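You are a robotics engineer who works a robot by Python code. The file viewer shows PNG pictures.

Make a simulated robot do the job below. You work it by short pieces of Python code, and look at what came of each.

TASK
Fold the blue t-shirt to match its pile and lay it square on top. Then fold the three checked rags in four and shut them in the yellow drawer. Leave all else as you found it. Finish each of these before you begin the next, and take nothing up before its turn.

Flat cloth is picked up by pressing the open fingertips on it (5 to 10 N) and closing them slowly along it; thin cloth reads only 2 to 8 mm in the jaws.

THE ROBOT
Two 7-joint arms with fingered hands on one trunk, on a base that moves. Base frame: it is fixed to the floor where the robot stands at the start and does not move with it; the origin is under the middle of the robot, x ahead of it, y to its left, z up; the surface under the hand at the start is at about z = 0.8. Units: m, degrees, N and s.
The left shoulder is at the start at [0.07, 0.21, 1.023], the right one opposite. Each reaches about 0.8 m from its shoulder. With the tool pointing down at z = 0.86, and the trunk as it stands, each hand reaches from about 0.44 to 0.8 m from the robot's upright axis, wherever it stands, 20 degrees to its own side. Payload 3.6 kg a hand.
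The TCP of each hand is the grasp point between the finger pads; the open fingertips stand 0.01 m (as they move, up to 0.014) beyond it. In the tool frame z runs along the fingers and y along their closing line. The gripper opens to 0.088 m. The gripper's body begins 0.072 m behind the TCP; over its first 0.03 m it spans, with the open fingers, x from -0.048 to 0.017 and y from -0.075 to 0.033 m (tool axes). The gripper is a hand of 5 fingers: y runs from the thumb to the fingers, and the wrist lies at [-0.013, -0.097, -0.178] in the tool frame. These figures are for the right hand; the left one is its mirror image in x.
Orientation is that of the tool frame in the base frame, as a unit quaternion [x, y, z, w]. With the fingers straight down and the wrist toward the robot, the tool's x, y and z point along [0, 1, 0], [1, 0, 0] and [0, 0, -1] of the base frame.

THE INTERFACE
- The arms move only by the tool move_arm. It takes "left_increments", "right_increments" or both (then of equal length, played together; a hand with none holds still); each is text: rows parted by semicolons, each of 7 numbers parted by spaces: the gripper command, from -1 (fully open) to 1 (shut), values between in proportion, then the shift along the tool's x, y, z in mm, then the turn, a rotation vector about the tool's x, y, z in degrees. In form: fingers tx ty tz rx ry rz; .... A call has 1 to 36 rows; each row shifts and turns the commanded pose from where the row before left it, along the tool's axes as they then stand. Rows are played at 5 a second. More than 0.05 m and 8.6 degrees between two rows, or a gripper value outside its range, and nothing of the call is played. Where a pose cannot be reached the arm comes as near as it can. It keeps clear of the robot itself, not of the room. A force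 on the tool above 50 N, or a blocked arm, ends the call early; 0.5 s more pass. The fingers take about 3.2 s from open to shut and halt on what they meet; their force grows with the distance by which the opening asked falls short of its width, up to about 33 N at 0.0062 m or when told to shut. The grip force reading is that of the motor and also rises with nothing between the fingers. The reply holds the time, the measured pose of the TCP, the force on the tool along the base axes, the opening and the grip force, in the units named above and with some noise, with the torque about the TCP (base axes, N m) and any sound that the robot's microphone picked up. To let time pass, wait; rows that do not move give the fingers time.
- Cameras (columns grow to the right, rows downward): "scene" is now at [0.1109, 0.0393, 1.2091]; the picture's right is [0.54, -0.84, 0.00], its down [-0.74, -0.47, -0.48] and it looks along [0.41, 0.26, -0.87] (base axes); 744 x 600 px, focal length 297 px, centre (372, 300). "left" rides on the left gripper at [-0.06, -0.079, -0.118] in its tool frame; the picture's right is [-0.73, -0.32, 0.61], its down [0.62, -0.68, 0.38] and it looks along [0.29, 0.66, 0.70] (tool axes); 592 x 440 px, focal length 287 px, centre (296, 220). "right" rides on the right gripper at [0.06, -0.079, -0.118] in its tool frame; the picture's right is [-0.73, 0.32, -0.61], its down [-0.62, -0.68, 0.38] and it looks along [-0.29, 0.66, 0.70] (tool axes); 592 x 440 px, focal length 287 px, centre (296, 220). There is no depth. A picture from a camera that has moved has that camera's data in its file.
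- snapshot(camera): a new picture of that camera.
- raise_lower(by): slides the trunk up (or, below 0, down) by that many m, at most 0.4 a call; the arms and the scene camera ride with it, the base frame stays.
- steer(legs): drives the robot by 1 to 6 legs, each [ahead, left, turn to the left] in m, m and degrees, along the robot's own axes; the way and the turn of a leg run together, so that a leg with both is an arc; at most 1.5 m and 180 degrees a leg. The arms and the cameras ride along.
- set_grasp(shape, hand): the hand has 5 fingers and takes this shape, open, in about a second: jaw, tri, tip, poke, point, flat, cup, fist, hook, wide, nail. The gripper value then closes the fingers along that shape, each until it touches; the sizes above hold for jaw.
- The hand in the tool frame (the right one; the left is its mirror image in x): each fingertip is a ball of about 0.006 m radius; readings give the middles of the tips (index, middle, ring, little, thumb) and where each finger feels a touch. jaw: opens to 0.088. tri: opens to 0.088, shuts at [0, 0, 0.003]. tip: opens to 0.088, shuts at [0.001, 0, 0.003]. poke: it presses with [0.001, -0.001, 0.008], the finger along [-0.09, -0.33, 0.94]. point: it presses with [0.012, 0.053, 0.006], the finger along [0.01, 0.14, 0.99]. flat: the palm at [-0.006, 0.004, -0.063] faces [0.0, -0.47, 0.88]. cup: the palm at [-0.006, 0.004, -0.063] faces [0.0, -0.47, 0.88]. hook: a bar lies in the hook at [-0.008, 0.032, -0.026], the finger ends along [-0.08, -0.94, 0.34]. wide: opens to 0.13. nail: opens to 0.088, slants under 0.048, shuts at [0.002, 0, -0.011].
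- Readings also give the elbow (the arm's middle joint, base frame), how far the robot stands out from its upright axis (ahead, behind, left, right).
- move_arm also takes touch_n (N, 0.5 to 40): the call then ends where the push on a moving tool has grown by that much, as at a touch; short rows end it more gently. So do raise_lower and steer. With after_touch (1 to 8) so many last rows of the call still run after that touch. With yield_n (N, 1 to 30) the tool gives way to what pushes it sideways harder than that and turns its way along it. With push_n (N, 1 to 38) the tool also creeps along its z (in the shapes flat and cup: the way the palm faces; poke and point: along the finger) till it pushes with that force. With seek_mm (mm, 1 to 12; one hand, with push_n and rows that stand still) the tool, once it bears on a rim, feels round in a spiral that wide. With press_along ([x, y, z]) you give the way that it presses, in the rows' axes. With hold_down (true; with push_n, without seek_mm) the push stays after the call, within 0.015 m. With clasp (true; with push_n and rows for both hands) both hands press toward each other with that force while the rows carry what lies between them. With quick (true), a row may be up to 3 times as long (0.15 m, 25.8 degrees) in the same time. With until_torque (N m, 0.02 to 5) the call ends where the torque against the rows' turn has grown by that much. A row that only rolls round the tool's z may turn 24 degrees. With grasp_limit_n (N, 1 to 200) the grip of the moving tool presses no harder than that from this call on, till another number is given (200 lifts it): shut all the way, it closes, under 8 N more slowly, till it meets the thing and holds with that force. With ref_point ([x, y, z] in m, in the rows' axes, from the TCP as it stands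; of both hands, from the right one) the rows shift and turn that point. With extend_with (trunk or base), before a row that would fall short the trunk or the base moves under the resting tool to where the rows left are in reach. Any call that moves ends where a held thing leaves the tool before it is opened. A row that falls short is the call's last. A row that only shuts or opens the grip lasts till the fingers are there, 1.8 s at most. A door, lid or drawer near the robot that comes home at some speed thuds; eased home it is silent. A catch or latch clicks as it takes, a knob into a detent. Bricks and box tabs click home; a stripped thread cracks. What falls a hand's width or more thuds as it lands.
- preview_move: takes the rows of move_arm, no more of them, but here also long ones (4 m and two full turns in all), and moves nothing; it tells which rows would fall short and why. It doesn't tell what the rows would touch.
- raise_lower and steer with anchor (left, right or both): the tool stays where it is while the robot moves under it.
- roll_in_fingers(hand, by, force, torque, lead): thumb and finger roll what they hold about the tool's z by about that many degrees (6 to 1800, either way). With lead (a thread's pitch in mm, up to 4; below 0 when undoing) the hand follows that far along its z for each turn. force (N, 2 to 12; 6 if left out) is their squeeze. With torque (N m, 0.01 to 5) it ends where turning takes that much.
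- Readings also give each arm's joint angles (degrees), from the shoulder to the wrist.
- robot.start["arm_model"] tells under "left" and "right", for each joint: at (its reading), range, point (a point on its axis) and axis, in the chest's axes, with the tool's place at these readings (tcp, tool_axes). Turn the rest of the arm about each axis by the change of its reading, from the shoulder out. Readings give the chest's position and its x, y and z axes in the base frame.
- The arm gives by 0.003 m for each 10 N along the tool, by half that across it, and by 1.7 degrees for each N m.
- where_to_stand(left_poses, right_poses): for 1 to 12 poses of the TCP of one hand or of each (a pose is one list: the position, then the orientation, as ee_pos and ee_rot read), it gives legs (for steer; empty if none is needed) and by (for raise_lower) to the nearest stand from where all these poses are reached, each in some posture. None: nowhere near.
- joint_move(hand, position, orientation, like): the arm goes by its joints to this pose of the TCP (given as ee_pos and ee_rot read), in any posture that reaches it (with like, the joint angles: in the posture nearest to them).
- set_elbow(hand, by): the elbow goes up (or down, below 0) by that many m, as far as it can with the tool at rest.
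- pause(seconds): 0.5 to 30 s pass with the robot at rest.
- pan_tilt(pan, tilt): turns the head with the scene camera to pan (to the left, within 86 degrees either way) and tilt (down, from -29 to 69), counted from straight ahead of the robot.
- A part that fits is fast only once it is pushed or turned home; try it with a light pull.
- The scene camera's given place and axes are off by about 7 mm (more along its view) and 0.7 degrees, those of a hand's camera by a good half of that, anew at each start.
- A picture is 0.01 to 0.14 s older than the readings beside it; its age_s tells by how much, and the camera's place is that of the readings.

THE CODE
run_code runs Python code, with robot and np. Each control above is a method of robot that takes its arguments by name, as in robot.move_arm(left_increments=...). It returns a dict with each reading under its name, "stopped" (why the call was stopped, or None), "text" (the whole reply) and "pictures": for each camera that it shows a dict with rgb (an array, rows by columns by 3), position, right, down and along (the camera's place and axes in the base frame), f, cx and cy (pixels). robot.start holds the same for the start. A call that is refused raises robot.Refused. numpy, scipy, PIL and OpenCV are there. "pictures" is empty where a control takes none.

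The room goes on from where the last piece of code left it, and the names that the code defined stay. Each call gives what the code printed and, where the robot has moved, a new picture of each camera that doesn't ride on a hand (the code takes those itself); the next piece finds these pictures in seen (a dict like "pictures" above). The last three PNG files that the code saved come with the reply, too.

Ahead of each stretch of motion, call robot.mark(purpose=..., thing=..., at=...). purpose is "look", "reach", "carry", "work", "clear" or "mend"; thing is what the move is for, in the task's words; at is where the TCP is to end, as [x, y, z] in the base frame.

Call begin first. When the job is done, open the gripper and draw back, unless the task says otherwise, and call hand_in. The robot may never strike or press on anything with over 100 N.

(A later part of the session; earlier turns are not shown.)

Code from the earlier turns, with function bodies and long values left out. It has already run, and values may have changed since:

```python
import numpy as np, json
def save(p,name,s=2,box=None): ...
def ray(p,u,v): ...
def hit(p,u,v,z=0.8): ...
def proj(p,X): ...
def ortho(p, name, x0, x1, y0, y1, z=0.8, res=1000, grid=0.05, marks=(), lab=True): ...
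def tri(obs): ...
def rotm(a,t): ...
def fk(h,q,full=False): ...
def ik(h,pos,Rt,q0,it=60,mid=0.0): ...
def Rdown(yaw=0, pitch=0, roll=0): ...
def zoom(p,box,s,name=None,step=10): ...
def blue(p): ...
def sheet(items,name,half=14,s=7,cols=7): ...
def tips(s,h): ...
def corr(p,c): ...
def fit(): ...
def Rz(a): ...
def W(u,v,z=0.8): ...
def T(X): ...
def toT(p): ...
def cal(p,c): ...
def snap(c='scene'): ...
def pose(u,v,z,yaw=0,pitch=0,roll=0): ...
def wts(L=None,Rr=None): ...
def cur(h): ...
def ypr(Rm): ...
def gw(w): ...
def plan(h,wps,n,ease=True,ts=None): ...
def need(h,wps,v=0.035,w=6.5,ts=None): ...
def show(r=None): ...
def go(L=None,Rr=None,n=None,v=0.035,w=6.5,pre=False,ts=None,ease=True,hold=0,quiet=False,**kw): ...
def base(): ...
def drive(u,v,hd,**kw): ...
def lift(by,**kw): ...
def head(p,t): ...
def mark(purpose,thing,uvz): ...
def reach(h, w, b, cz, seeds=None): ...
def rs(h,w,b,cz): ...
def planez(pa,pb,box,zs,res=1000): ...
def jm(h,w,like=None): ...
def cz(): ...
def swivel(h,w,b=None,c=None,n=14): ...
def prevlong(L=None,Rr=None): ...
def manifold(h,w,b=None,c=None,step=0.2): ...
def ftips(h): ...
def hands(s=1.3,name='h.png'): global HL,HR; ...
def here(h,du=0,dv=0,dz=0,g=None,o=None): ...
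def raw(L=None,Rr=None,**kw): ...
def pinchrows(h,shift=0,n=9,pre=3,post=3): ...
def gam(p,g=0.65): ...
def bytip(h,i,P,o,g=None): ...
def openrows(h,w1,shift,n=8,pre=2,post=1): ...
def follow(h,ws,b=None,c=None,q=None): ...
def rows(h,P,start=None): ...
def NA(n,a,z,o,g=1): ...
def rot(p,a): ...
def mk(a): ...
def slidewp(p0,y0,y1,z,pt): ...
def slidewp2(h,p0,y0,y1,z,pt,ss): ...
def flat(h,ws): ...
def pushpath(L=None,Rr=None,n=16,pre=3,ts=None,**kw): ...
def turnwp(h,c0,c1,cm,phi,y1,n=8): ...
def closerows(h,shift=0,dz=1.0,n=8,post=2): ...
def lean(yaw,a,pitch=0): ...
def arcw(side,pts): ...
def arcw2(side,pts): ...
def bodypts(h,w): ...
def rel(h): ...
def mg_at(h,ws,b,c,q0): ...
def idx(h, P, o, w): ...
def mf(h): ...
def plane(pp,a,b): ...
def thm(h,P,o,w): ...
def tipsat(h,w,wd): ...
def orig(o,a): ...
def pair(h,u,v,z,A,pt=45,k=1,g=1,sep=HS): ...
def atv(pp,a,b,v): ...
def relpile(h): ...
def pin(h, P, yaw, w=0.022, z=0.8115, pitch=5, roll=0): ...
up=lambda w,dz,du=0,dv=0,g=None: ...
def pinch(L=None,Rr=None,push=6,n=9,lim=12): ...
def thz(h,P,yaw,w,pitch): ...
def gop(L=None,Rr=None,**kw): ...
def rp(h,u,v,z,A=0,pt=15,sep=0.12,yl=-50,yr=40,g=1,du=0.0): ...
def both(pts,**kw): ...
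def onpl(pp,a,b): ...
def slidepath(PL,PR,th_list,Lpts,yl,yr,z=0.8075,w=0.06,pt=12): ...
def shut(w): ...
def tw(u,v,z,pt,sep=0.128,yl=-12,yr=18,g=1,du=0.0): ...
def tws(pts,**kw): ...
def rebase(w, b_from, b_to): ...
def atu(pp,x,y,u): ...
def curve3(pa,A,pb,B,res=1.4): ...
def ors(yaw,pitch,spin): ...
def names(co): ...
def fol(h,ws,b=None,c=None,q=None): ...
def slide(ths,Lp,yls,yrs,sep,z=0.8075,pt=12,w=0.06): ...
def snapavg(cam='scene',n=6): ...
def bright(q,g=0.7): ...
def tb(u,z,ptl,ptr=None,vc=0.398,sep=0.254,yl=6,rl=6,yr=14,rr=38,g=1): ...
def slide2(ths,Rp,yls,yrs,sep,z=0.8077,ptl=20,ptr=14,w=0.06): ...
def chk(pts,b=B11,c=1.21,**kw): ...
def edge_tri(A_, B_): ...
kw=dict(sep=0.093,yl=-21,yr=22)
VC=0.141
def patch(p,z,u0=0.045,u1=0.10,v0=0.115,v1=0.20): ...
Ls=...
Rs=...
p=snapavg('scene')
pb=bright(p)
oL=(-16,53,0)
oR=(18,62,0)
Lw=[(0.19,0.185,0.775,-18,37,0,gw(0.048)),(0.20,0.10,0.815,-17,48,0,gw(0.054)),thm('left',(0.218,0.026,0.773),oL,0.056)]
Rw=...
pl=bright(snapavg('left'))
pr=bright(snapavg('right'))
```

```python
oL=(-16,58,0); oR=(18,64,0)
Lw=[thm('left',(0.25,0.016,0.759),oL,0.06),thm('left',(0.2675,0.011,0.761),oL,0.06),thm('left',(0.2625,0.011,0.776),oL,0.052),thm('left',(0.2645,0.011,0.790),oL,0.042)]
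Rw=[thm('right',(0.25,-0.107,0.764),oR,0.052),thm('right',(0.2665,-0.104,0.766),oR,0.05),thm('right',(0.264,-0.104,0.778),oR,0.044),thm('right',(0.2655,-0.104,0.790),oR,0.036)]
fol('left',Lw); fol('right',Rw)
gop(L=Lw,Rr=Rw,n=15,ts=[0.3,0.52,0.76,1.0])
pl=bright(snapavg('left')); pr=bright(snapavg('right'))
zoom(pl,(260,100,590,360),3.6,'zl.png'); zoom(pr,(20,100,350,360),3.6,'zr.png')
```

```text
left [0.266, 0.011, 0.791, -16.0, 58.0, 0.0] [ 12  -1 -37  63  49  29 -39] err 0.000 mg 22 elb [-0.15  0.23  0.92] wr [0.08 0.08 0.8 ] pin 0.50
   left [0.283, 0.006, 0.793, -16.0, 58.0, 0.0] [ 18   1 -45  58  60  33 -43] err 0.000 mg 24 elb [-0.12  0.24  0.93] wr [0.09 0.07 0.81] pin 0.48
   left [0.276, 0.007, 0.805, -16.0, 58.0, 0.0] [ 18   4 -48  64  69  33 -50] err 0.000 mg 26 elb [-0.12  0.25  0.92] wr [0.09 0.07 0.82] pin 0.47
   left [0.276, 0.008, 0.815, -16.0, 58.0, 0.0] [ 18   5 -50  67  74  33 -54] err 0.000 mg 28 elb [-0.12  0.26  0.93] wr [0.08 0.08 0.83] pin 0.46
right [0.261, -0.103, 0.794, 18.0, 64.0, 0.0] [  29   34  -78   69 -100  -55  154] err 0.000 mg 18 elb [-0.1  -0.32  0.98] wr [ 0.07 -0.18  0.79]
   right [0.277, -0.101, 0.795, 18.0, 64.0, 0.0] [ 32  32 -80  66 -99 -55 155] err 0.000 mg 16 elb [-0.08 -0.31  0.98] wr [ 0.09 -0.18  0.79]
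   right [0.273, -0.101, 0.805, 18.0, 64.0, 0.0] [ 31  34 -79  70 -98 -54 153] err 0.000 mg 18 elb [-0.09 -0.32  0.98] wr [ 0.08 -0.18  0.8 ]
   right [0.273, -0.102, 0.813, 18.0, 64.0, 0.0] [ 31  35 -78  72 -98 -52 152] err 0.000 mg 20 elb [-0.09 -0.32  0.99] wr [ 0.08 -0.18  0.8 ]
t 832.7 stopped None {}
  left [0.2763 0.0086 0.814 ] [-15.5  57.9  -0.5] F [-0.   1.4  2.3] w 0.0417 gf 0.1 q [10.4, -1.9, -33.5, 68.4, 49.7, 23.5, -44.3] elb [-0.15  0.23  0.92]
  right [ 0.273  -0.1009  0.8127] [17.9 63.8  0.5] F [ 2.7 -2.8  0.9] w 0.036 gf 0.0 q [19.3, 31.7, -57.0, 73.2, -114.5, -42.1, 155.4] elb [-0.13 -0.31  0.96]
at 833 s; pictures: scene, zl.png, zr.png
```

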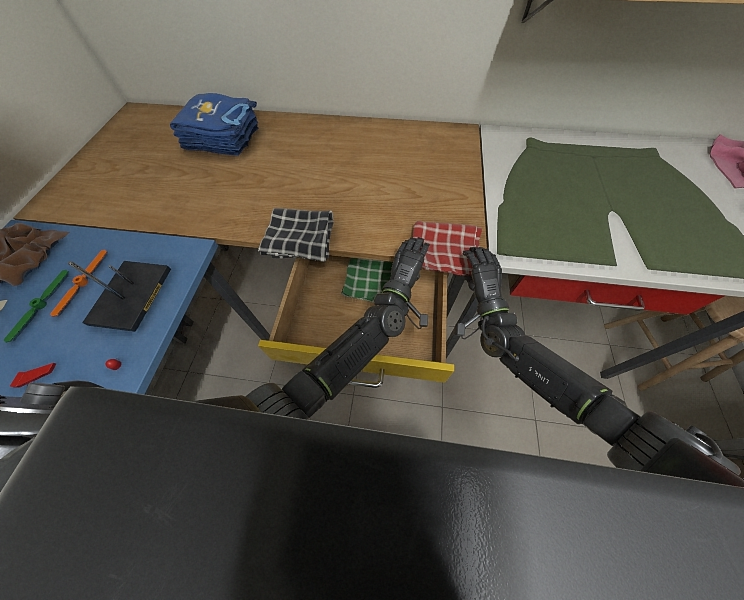

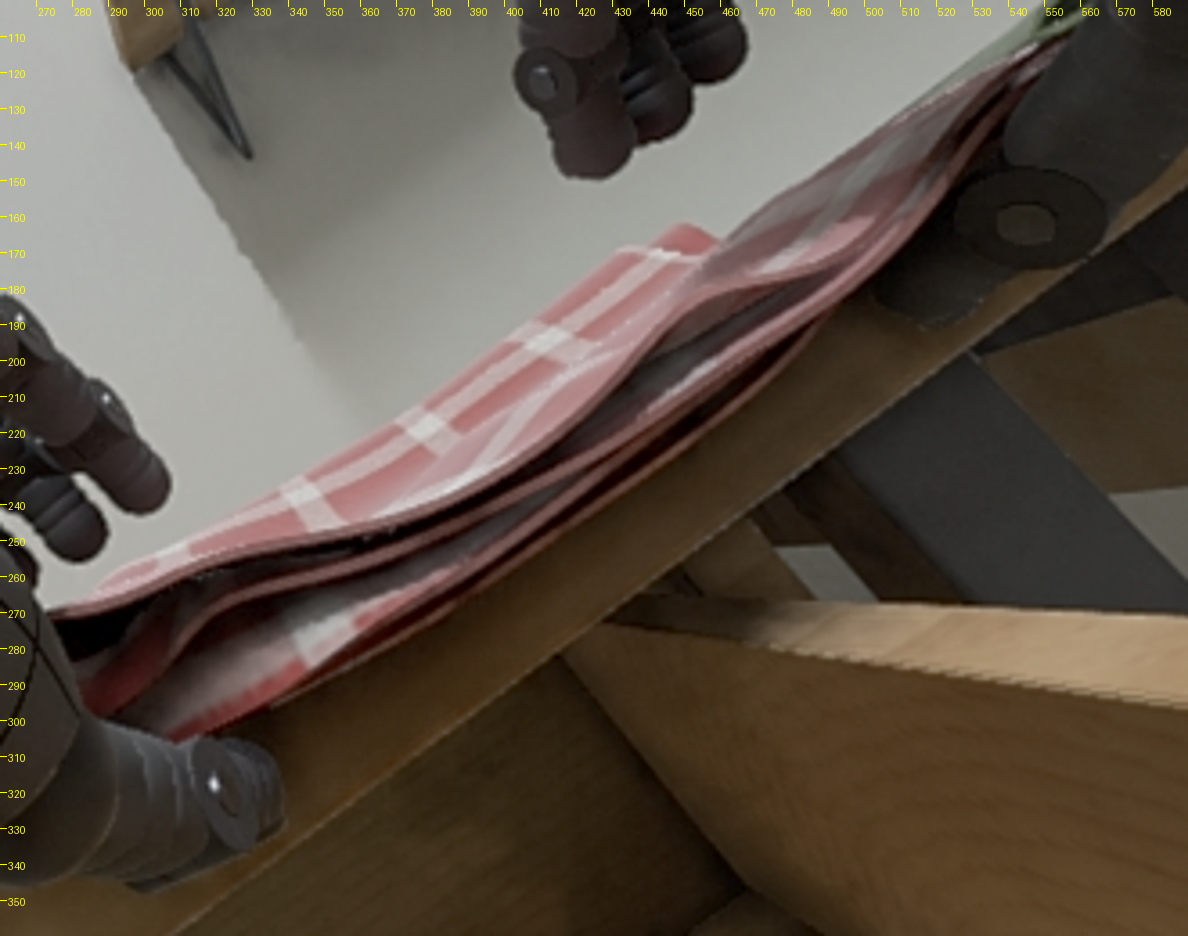

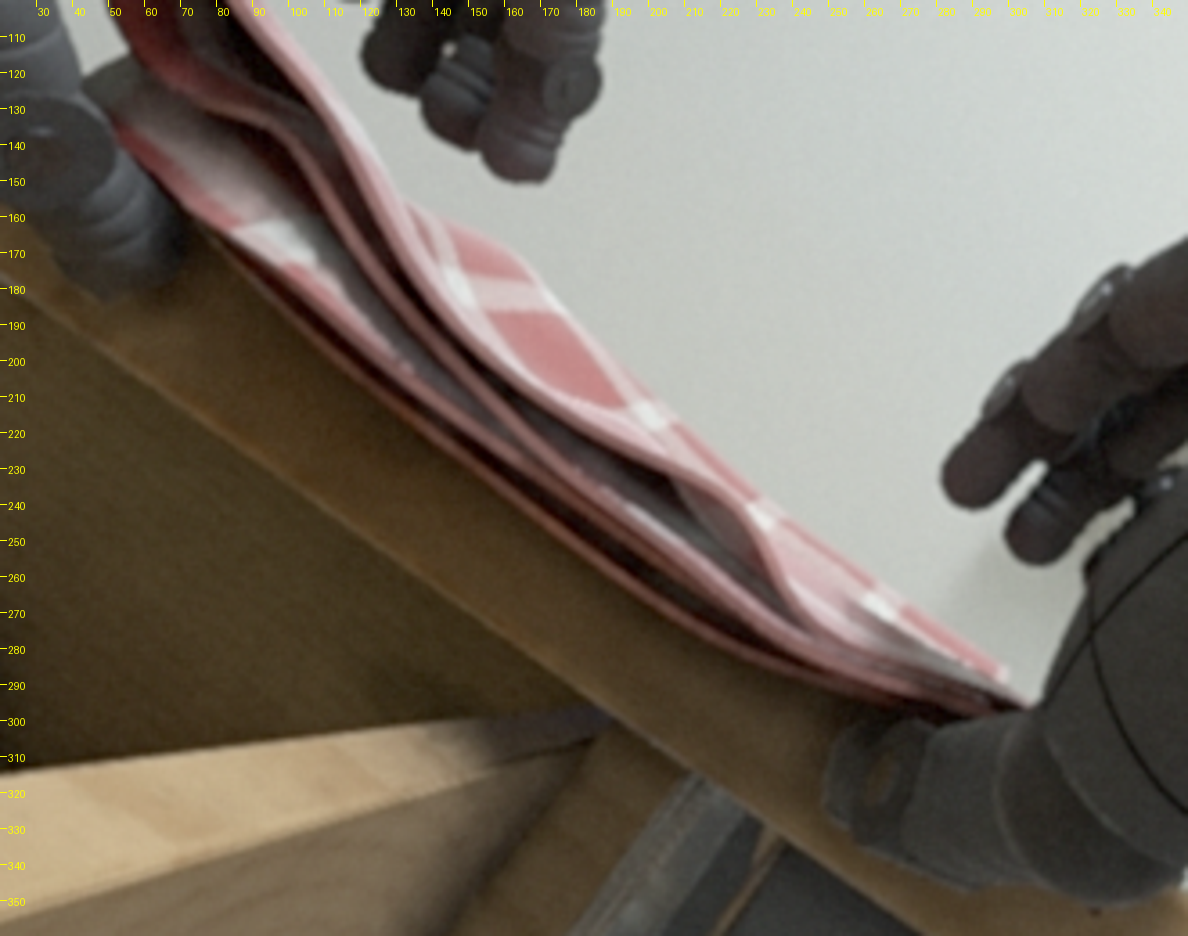

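```python
oL=(-16,59,0); oR=(18,62,0)
Lw=[thm('left',(0.265,0.011,0.796),oL,0.022),shut(thm('left',(0.265,0.011,0.800),oL,0.003))]
Rw=[thm('right',(0.2655,-0.104,0.796),oR,0.02),shut(thm('right',(0.2655,-0.104,0.800),oR,0.003))]
gop(L=Lw,Rr=Rw,n=9,ts=[0.5,1.0],hold=2,ease=False,grasp_limit_n=16)
hands()
kw=dict(sep=0.113,yl=-17,yr=17); VR=0.052
C1=[(0.25,-0.047,0.85,54),(0.215,-0.035,0.91,46),(0.16,0.0,0.935,38),(0.09,0.045,0.915,30),(0.052,VR,0.86,26),(0.048,VR,0.835,24)]
C2=[(0.085,VR,0.802,20),(0.13,VR,0.767,15),(0.165,VR,0.736,12),(0.178,VR,0.722,12)]
Ls,Rs=tws(C1+C2,**kw); fol('left',Ls); fol('right',Rs)
r=gop(L=Ls,Rr=Rs,v=0.02,pre=True)
```

```text
t 835.5 stopped None {}
  left [0.2662 0.0106 0.8094] [-15.8  59.2  -0. ] F [0.7 1.1 4.3] w 0.0051 gf 16.5 q [9.7, -0.7, -35.4, 68.2, 48.6, 26.6, -42.2] elb [-0.16  0.23  0.91]
  right [ 0.266  -0.1031  0.8095] [17.9 62.2  0. ] F [ 3.1 -2.6  4.4] w 0.0 gf 16.2 q [17.7, 32.6, -55.9, 75.6, -112.6, -40.4, 152.8] elb [-0.13 -0.31  0.96]
left [0.25, 0.01, 0.85, -17.0, 54.0, 0.0] [  0  -8 -22  85  63   6 -70] err 0.000 mg 14 elb [-0.21  0.2   0.91] wr [0.06 0.08 0.88] pin 0.55
   left [0.215, 0.022, 0.91, -17.0, 46.0, 0.0] [ -5  -8 -24 108 -19 -24   9] err 0.000 mg 15 elb [-0.24  0.2   0.91] wr [0.03 0.09 0.96] pin 0.56
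   left [0.16, 0.056, 0.935, -17.0, 38.0, 0.0] [ -4  10 -34 126 -21 -47  26] err 0.000 mg 17 elb [-0.23  0.29  0.91] wr [-0.01  0.12  1.02] pin 0.49
   left [0.09, 0.102, 0.915, -17.0, 30.0, 0.0] [-14  21 -33 139 -18 -54  28] err 0.000 mg 5 elb [-0.28  0.34  0.92] wr [-0.07  0.16  1.02] pin 0.48
   left [0.052, 0.108, 0.86, -17.0, 26.0, 0.0] [-20  26 -36 135 -26 -48  38] err 0.000 mg 8 elb [-0.31  0.37  0.94] wr [-0.1   0.17  0.98] pin 0.48
   left [0.048, 0.108, 0.835, -17.0, 24.0, 0.0] [-18  29 -39 132 -28 -48  43] err 0.000 mg 12 elb [-0.3   0.38  0.94] wr [-0.1   0.17  0.96] pin 0.47
   left [0.085, 0.108, 0.802, -17.0, 20.0, 0.0] [-10  28 -40 122 -20 -49  42] err 0.000 mg 21 elb [-0.26  0.38  0.93] wr [-0.06  0.16  0.94] pin 0.44
   left [0.13, 0.108, 0.767, -17.0, 15.0, 0.0] [  1  25 -42 110 -11 -49  40] err 0.000 mg 32 elb [-0.21  0.36  0.93] wr [0.   0.16 0.91] pin 0.42
   left [0.165, 0.108, 0.736, -17.0, 12.0, 0.0] [  8  23 -45  98  -6 -46  39] err 0.000 mg 35 elb [-0.17  0.35  0.93] wr [0.04 0.16 0.89] pin 0.41
   left [0.178, 0.108, 0.722, -17.0, 12.0, 0.0] [ 11  22 -46  93  -6 -43  41] err 0.000 mg 38 elb [-0.16  0.35  0.93] wr [0.06 0.16 0.88] pin 0.40
right [0.25, -0.104, 0.85, 17.0, 54.0, 0.0] [ 10  36 -43  95 -87 -24 122] err 0.000 mg 49 elb [-0.17 -0.33  0.96] wr [ 0.06 -0.17  0.88]
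   right [0.215, -0.092, 0.91, 17.0, 46.0, 0.0] [ 10  44 -44 116 -38 -33  78] err 0.000 mg 27 elb [-0.17 -0.37  0.98] wr [ 0.03 -0.16  0.96]
   right [0.16, -0.056, 0.935, 17.0, 38.0, 0.0] [ 10  44 -47 131 -22 -50  61] err 0.000 mg 12 elb [-0.17 -0.37  0.98] wr [-0.01 -0.12  1.02]
   right [0.09, -0.012, 0.915, 17.0, 30.0, 0.0] [ -5  29 -44 138 -24 -59  42] err 0.000 mg 6 elb [-0.24 -0.3   0.93] wr [-0.07 -0.07  1.02]
   right [0.052, -0.005, 0.86, 17.0, 26.0, 0.0] [-15  26 -44 134 -31 -53  43] err 0.000 mg 10 elb [-0.29 -0.29  0.93] wr [-0.1  -0.06  0.98]
   right [0.048, -0.005, 0.835, 17.0, 24.0, 0.0] [-16  26 -44 130 -31 -51  44] err 0.000 mg 14 elb [-0.29 -0.29  0.93] wr [-0.1  -0.06  0.96]
   right [0.085, -0.005, 0.802, 17.0, 20.0, 0.0] [ -8  24 -43 121 -23 -51  42] err 0.000 mg 23 elb [-0.26 -0.28  0.92] wr [-0.06 -0.06  0.94]
   right [0.13, -0.005, 0.767, 17.0, 15.0, 0.0] [  1  21 -43 109 -14 -50  40] err 0.000 mg 30 elb [-0.21 -0.26  0.92] wr [ 0.   -0.06  0.91]
   right [0.165, -0.005, 0.736, 17.0, 12.0, 0.0] [  9  20 -46  97  -9 -47  40] err 0.000 mg 33 elb [-0.17 -0.25  0.92] wr [ 0.04 -0.06  0.89]
   right [0.178, -0.005, 0.722, 17.0, 12.0, 0.0] [ 11  19 -47  91  -9 -44  42] err 0.000 mg 36 elb [-0.16 -0.25  0.92] wr [ 0.06 -0.06  0.88]
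Traceback (most recent call last):
  File "code335", line 10, in <module>
    r=gop(L=Ls,Rr=Rs,v=0.02,pre=True)
  File "code149", line 7, in gop
    r=robot.preview_move(**{h+'_increments':rows(h,plan(h,wp,n,k2.get('ease',True),k2.get('ts'))) for h,wp in hs.items()})
Refused: the rows must be a list of 1 to 36 entries
at 837 s; pictures: scene, h.png
```

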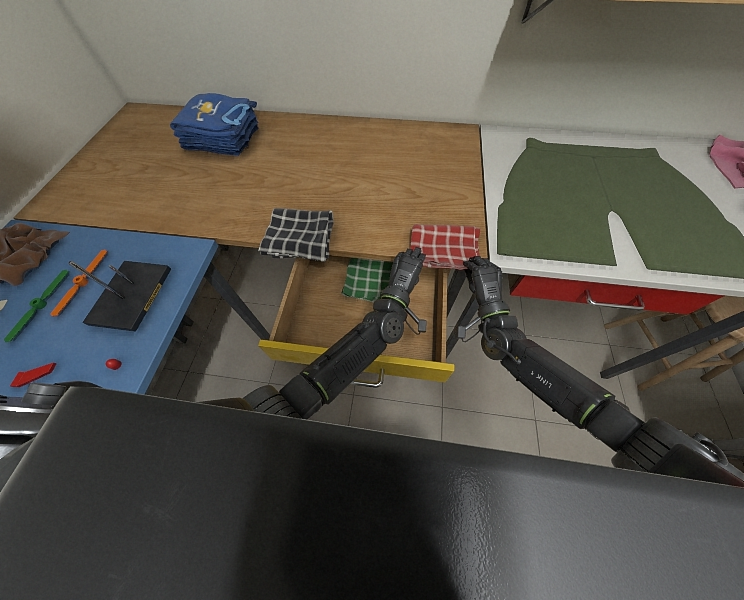

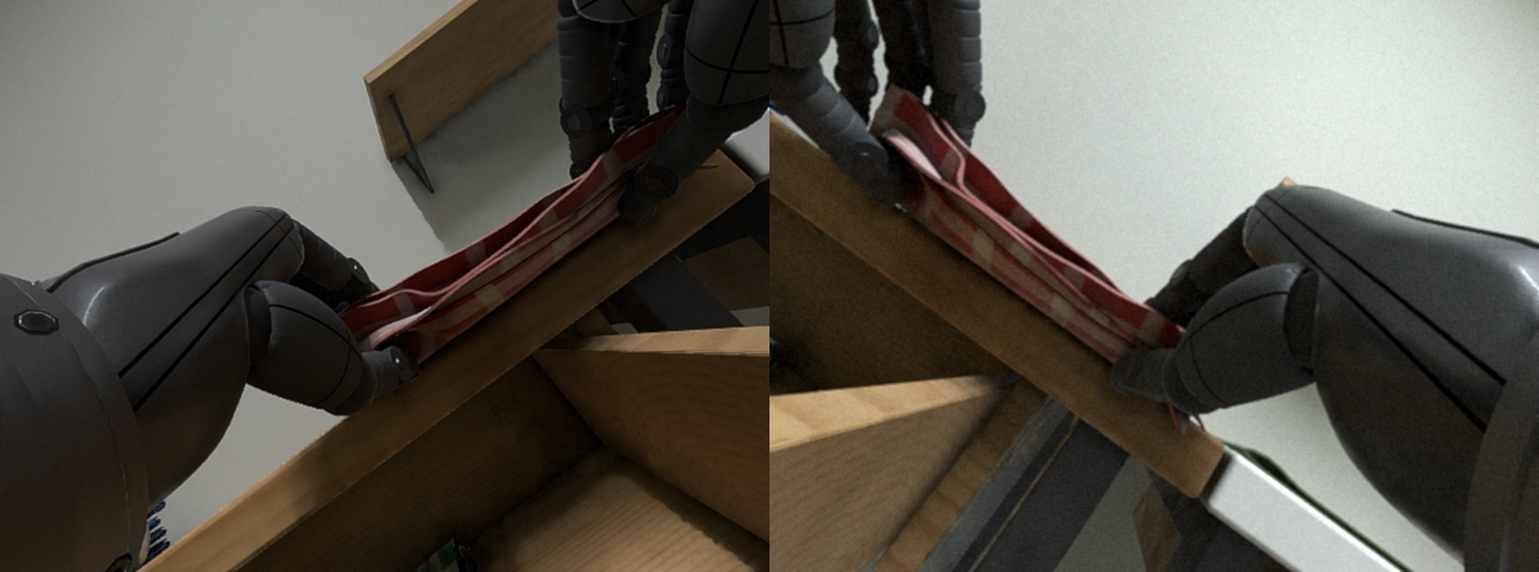

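```python
kw=dict(sep=0.113,yl=-19,yr=17)
C1=[(0.25,-0.044,0.85,53),(0.215,-0.025,0.91,45),(0.16,0.015,0.93,38),(0.09,0.048,0.905,30),(0.055,VR,0.855,26)]
Ls,Rs=tws(C1,**kw)
mark('carry','red checked rag',(0.178,0.108,0.722))
gop(L=Ls,Rr=Rs,v=0.02,hold=3)
p=snapavg('scene'); pb=bright(p); zoom(pb,(270,220,500,420),5,'z.png'); hands()
```

```text
t 843.9 stopped None {}
  left [0.0555 0.1097 0.8572] [-19.1  25.9  -0. ] F [ 0.1 -0.7  0.6] w 0.0045 gf 16.0 q [6.1, 45.4, -64.7, 135.0, 148.1, 60.4, -112.7] elb [-0.2   0.45  0.98]
  right [ 0.0544 -0.0036  0.8551] [16.9 25.9 -0.2] F [ 2.  -0.3  1.4] w 0.0 gf 15.8 q [5.6, 38.5, -65.8, 133.0, -34.6, -65.1, 65.1] elb [-0.2  -0.34  0.96]
at 844 s; pictures: scene, z.png, h.png
```

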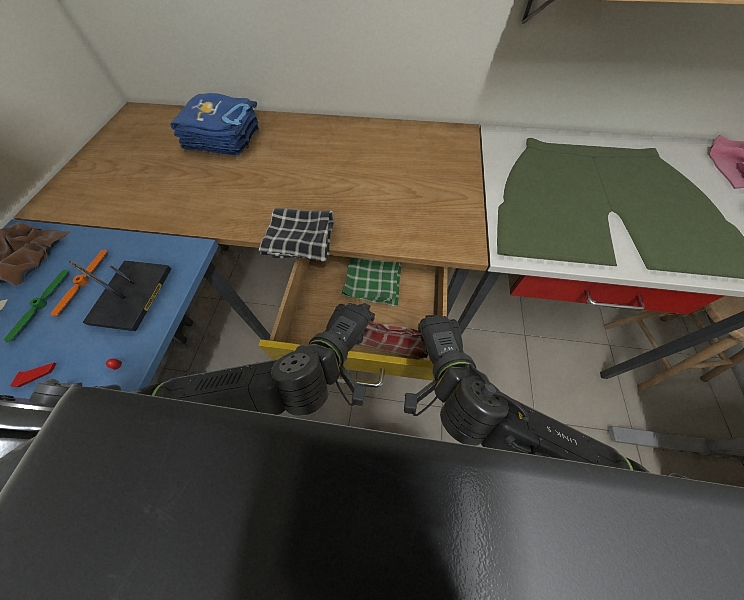

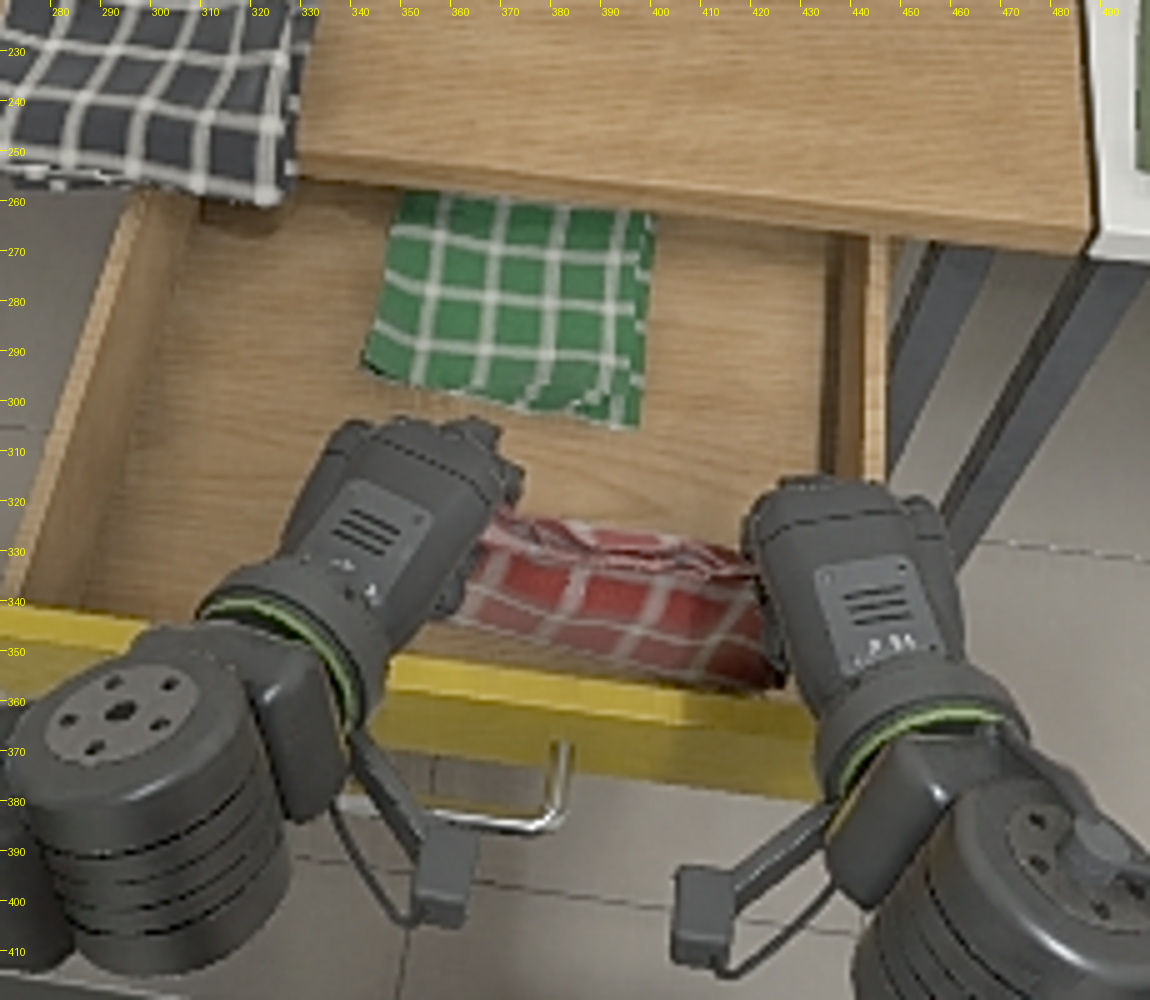

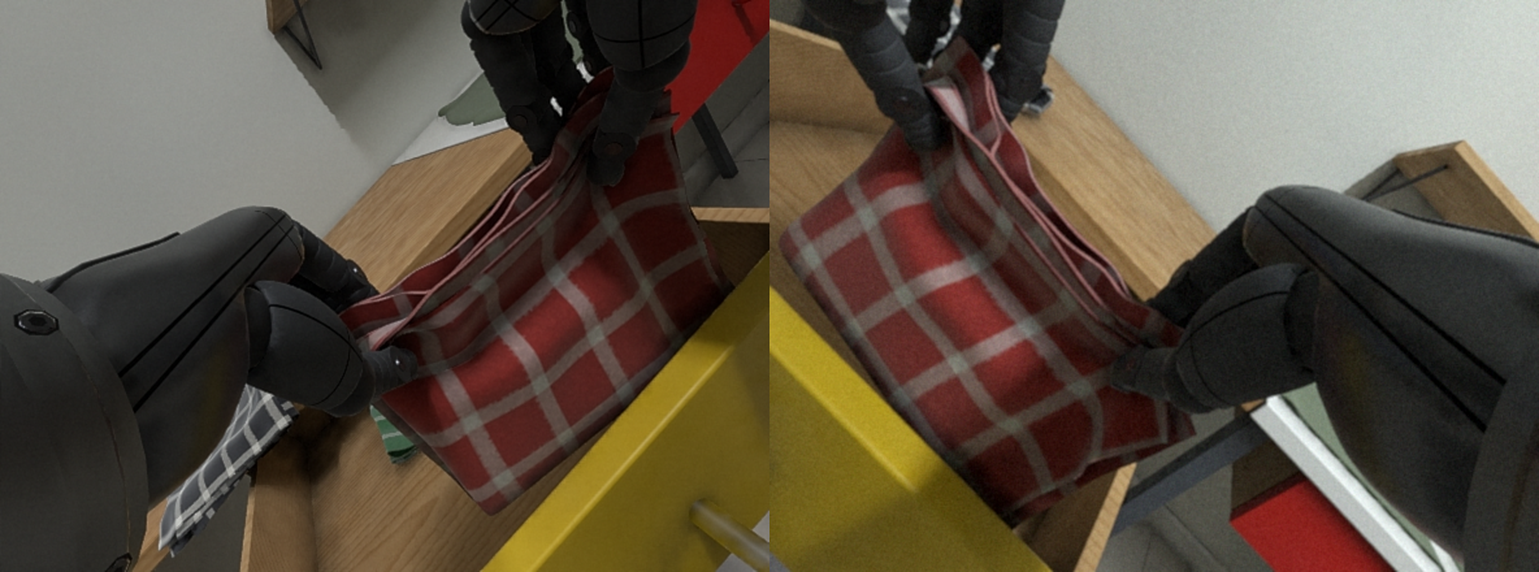

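```python
kw=dict(sep=0.112,yl=-19,yr=16)
C2=[(0.046,VR,0.819,25),(0.078,VR,0.79,24),(0.12,VR,0.759,23),(0.15,VR,0.735,22),(0.165,VR,0.722,22)]
Ls,Rs=tws(C2,**kw)
gop(L=Ls,Rr=Rs,v=0.013,hold=1)
p=snapavg('scene'); pb=bright(p); zoom(pb,(270,220,500,420),5,'z.png'); hands()
```

```text
t 848.7 stopped None {}
  left [0.1647 0.1078 0.7218] [-19.4  22.   -0. ] F [ 0.3 -0.3  0.8] w 0.0045 gf 16.1 q [17.0, 32.5, -65.1, 95.1, 150.6, 37.8, -104.9] elb [-0.14  0.39  0.95]
  right [ 0.1653 -0.0043  0.7224] [16.  22.2  0. ] F [ 1.5 -0.5  1.5] w 0.0 gf 15.8 q [15.4, 27.4, -63.4, 93.8, -31.6, -42.1, 74.2] elb [-0.14 -0.29  0.94]
at 849 s; pictures: scene, z.png, h.png
```

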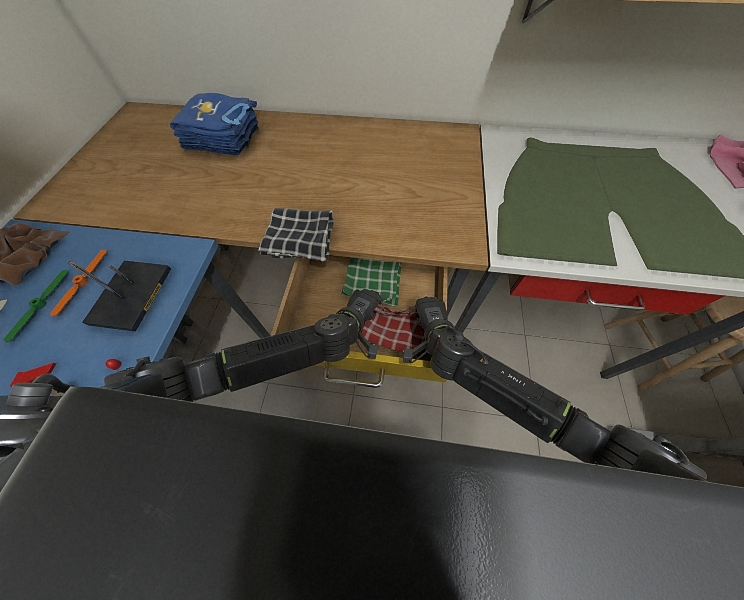

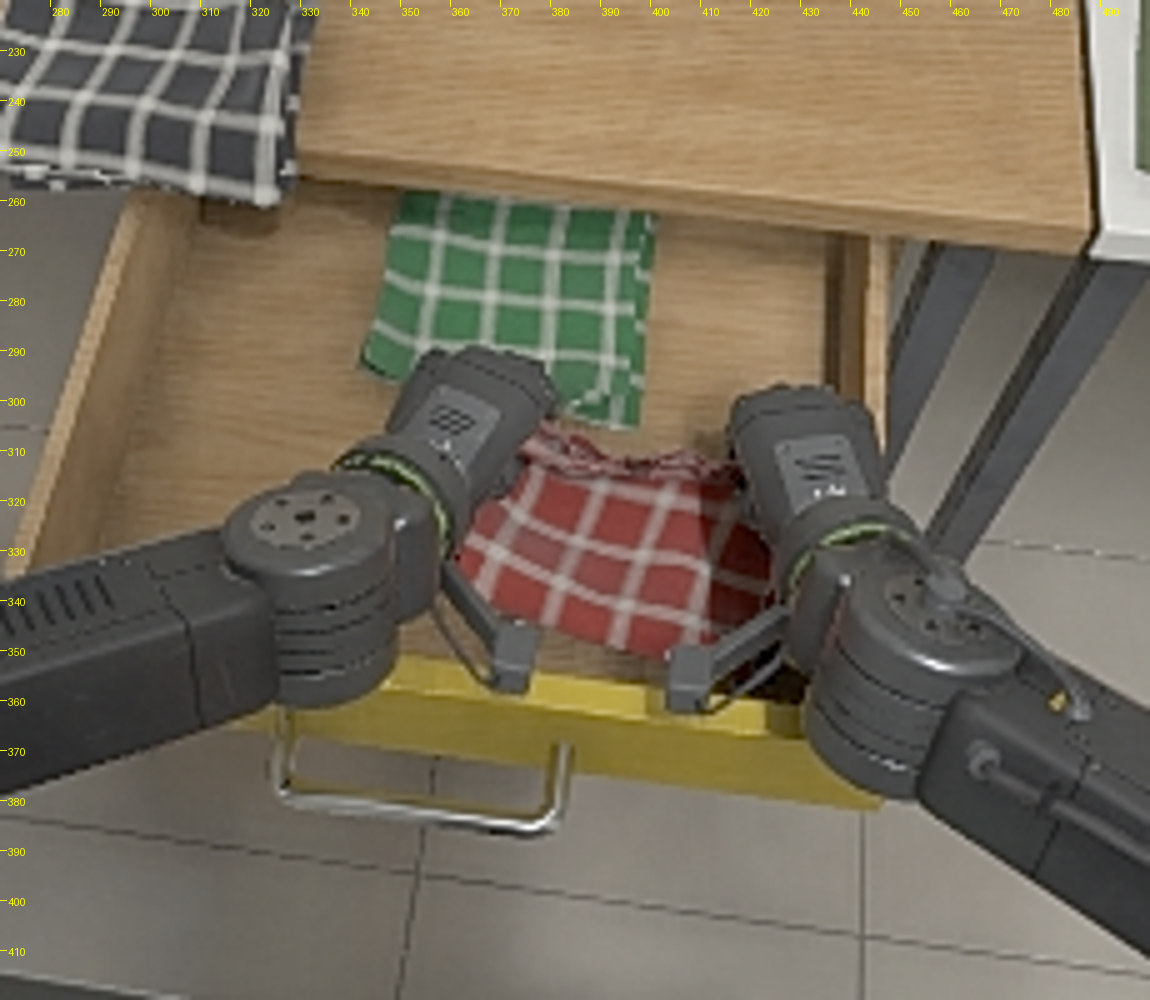

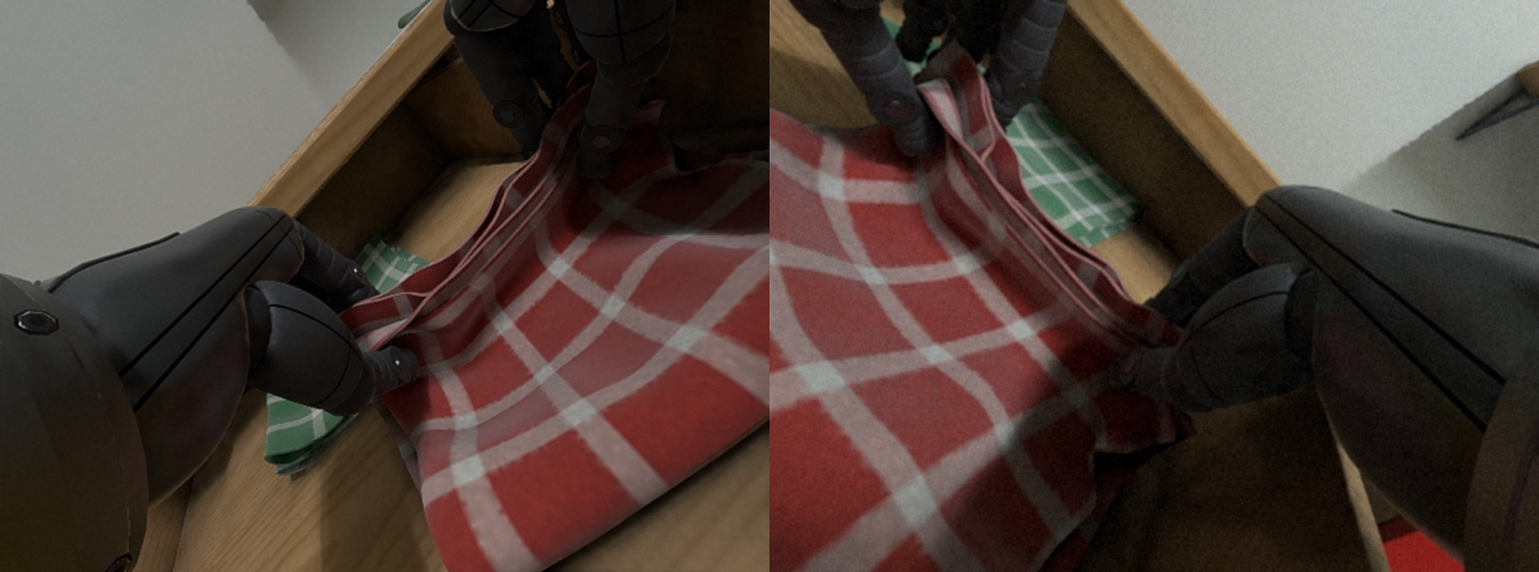

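```python
mark('clear','red checked rag',(0.19,0.12,0.80))
Ls=[thm('left',(0.160,0.111,0.711),(-19,22,0),0.014),thm('left',(0.163,0.111,0.713),(-19,23,0),0.036),thm('left',(0.168,0.111,0.725),(-19,25,0),0.056),thm('left',(0.168,0.118,0.775),(-19,30,0),0.058)]
Rs=[thm('right',(0.160,-0.005,0.711),(16,22,0),0.014),thm('right',(0.163,-0.005,0.713),(16,23,0),0.036),thm('right',(0.168,-0.004,0.725),(16,25,0),0.056),thm('right',(0.168,0.002,0.775),(16,30,0),0.058)]
gop(L=Ls,Rr=Rs,n=15,ts=[0.22,0.48,0.72,1.0],ease=False)
p=snapavg('scene'); pb=bright(p); zoom(pb,(270,220,500,420),5,'z.png'); hands()
```

```text
t 852.3 stopped None {}
  left [0.1958 0.1086 0.7947] [-18.9  30.1   0.2] F [0.  0.6 0.9] w 0.0588 gf 0.1 q [19.7, 35.5, -62.8, 103.4, 149.4, 40.3, -104.8] elb [-0.13  0.41  0.97]
  right [0.1965 0.0098 0.7949] [16.2 29.6 -0.1] F [ 2.2 -2.1  0.9] w 0.0558 gf 0.1 q [19.4, 28.2, -62.7, 101.3, -31.5, -46.0, 72.5] elb [-0.13 -0.29  0.95]
at 852 s; pictures: scene, z.png, h.png
```

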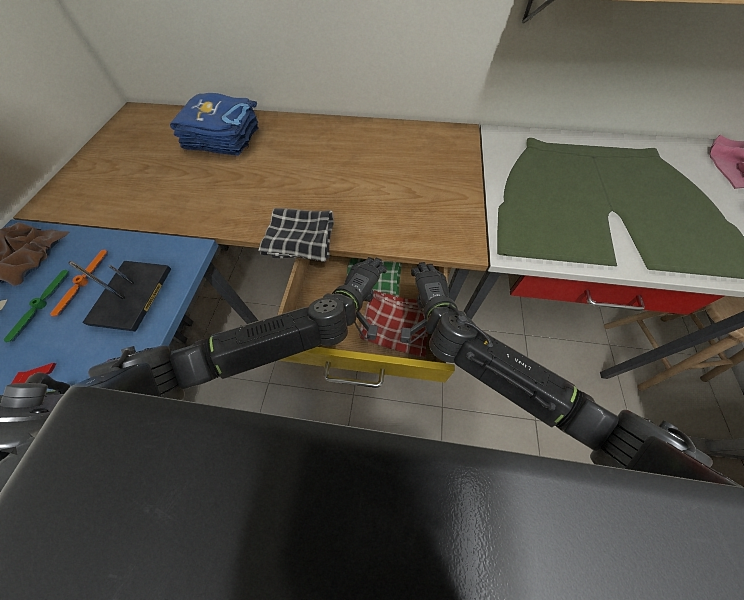

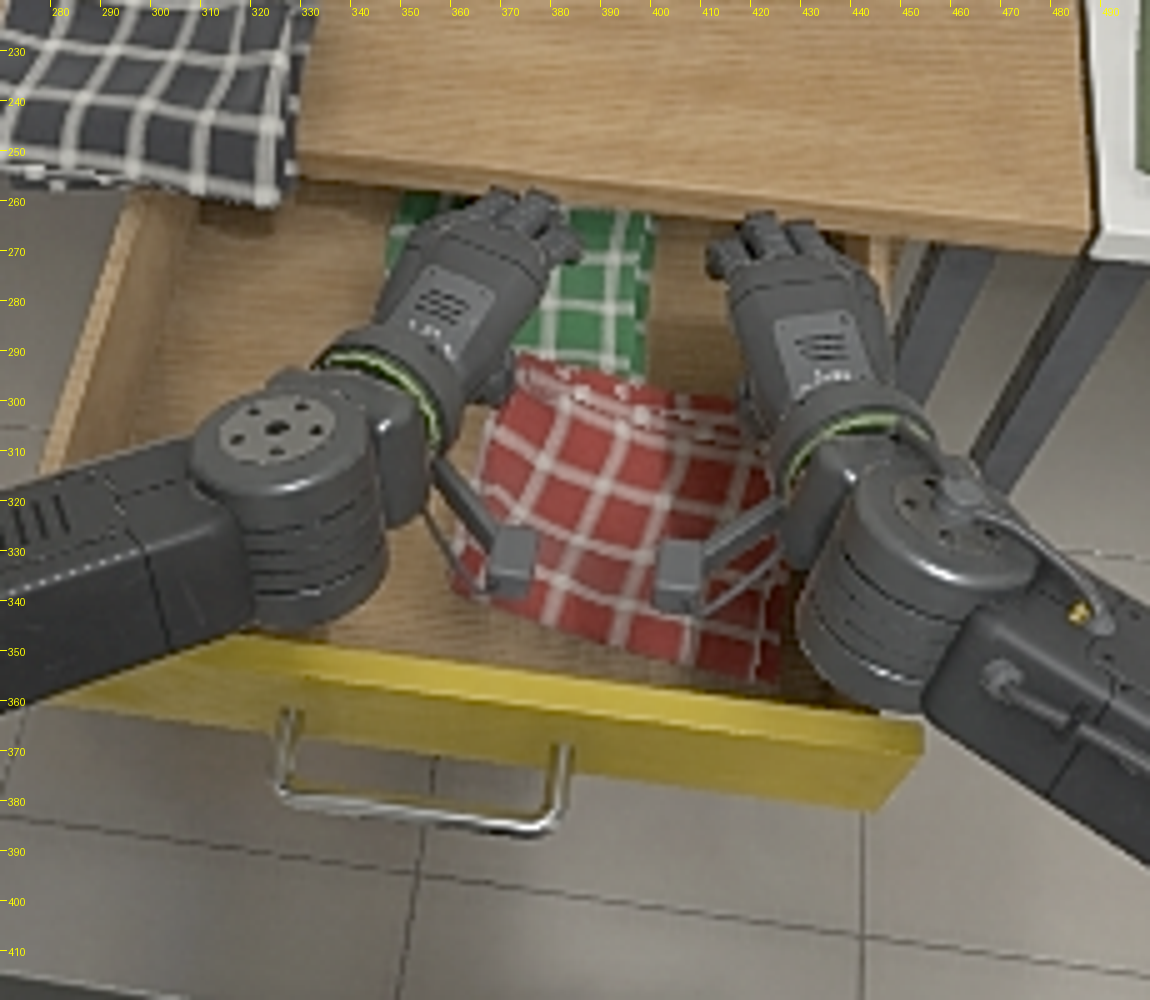

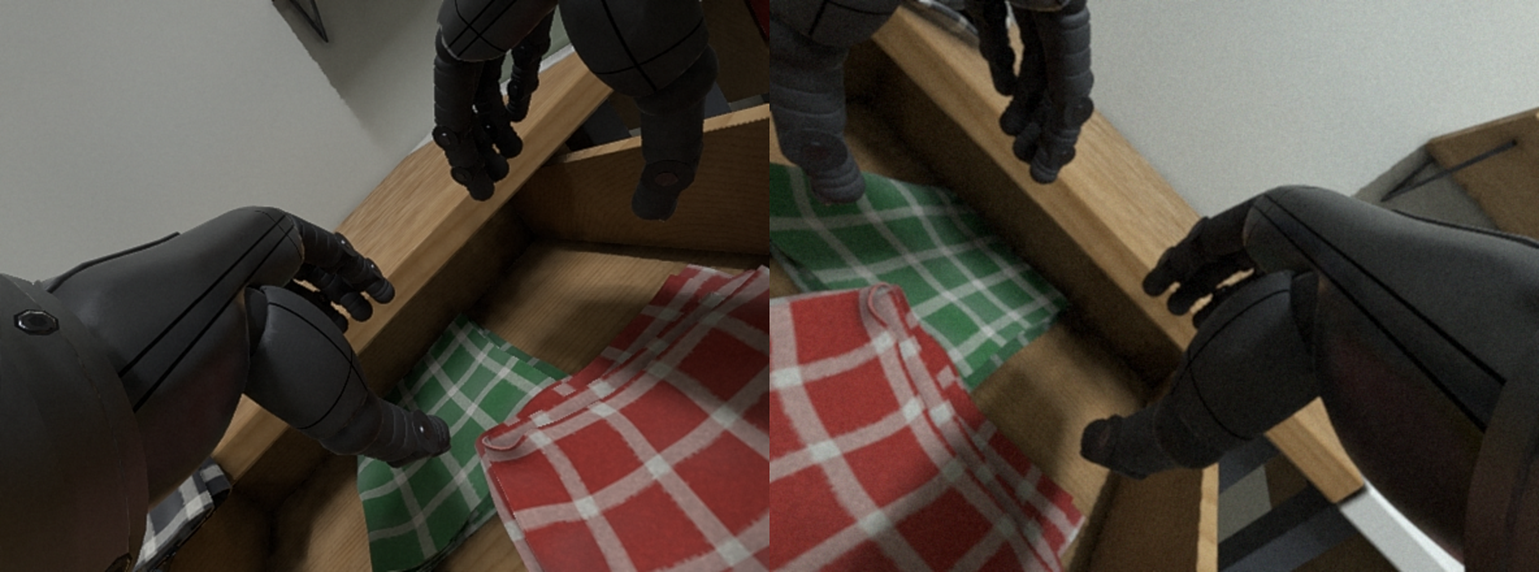

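```python
mark('reach','black checked rag',(0.235,0.375,0.80))
Lw=[(0.19,0.125,0.83,-19,36,0,gw(0.056)),(0.195,0.20,0.86,-17,48,0,gw(0.056))]
Rw=[(0.19,0.025,0.83,17,36,0,gw(0.056)),(0.195,0.09,0.86,18,48,0,gw(0.056))]
gop(L=Lw,Rr=Rw,v=0.025)
drive(-0.303,0.19,0)
oL=(-16,58,0); oR=(18,54,0)
Lw=[(0.215,0.372,0.835,-16,55,0,gw(0.054)),thm('left',(0.216,0.384,0.770),oL,0.054)]
Rw=[(0.215,0.252,0.835,18,52,0,gw(0.056)),thm('right',(0.216,0.252,0.773),oR,0.056)]
fol('left',Lw); fol('right',Rw)
print(bodypts('left',Lw[-1])); print(bodypts('right',Rw[-1]))
gop(L=Lw,Rr=Rw,v=0.018)
pl=bright(snapavg('left')); pr=bright(snapavg('right'))
zoom(pl,(260,100,590,360),3.6,'zl.png'); zoom(pr,(20,80,350,340),3.6,'zr.png')
```

```text
t 855.2 stopped None {}
  left [0.1945 0.1993 0.8606] [-17.2  48.    0.1] F [0.2 1.4 1.8] w 0.057 gf 0.1 q [3.4, 46.6, -44.4, 111.0, 115.4, 29.4, -76.7] elb [-0.2   0.46  0.99]
  right [0.1948 0.0909 0.8606] [17.9 48.2 -0. ] F [ 2.2 -2.3  1.7] w 0.0549 gf 0.0 q [16.1, 17.3, -62.5, 99.5, -59.4, -44.7, 82.9] elb [-0.14 -0.24  0.93]
base [-0.305  0.19  -0.3  ] None [0.54, 0.27, 0.5, 0.34]
left [0.215, 0.372, 0.835, -16.0, 55.0, 0.0] [  1  39 -37  97  78  26 -44] err 0.000 mg 47 elb [-0.21  0.58  0.96] wr [0.02 0.44 0.86] pin 0.23
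   left [0.23, 0.38, 0.8, -16.0, 58.0, 0.0] [  6  37 -44  83  63  34 -26] err 0.000 mg 47 elb [-0.18  0.57  0.96] wr [0.04 0.45 0.81] pin 0.23
right [0.215, 0.252, 0.835, 18.0, 52.0, 0.0] [ 16  11 -60  86 -75 -39  97] err 0.000 mg 34 elb [-0.14 -0.06  0.92] wr [0.03 0.18 0.87]
   right [0.233, 0.257, 0.802, 18.0, 54.0, 0.0] [ 21   8 -65  72 -86 -41 114] err 0.000 mg 31 elb [-0.11 -0.04  0.93] wr [0.05 0.18 0.83]
{'cam': [0.077, 0.361, 0.795], 'wrist': [0.04, 0.448, 0.812], 'b0': [0.136, 0.457, 0.781], 'b1': [0.191, 0.441, 0.873], 'b2': [0.118, 0.394, 0.781], 'b3': [0.173, 0.379, 0.873], 'thumb_open': [0.216, 0.384, 0.774], 'index': [0.242, 0.371, 0.815], 'little': [0.241, 0.414, 0.823]}
{'cam': [0.079, 0.271, 0.808], 'wrist': [0.046, 0.183, 0.829], 'b0': [0.14, 0.177, 0.792], 'b1': [0.201, 0.197, 0.879], 'b2': [0.12, 0.239, 0.792], 'b3': [0.181, 0.258, 0.879], 'thumb_open': [0.217, 0.252, 0.778], 'index': [0.245, 0.267, 0.817], 'little': [0.246, 0.224, 0.826]}
t 858.7 stopped None {}
  left [0.2303 0.3791 0.8   ] [-16.4  57.8   0.4] F [0.2 1.8 2.4] w 0.0552 gf 0.1 q [8.9, 40.0, -49.9, 84.4, 70.4, 37.6, -30.2] elb [-0.17  0.58  0.97]
  right [0.2331 0.2564 0.8032] [18.  54.1 -0.1] F [ 2.6 -2.4  1.6] w 0.0549 gf 0.0 q [20.3, 9.0, -65.1, 73.8, -85.5, -41.7, 113.1] elb [-0.11 -0.04  0.93]
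at 859 s; pictures: scene, zl.png, zr.png
```

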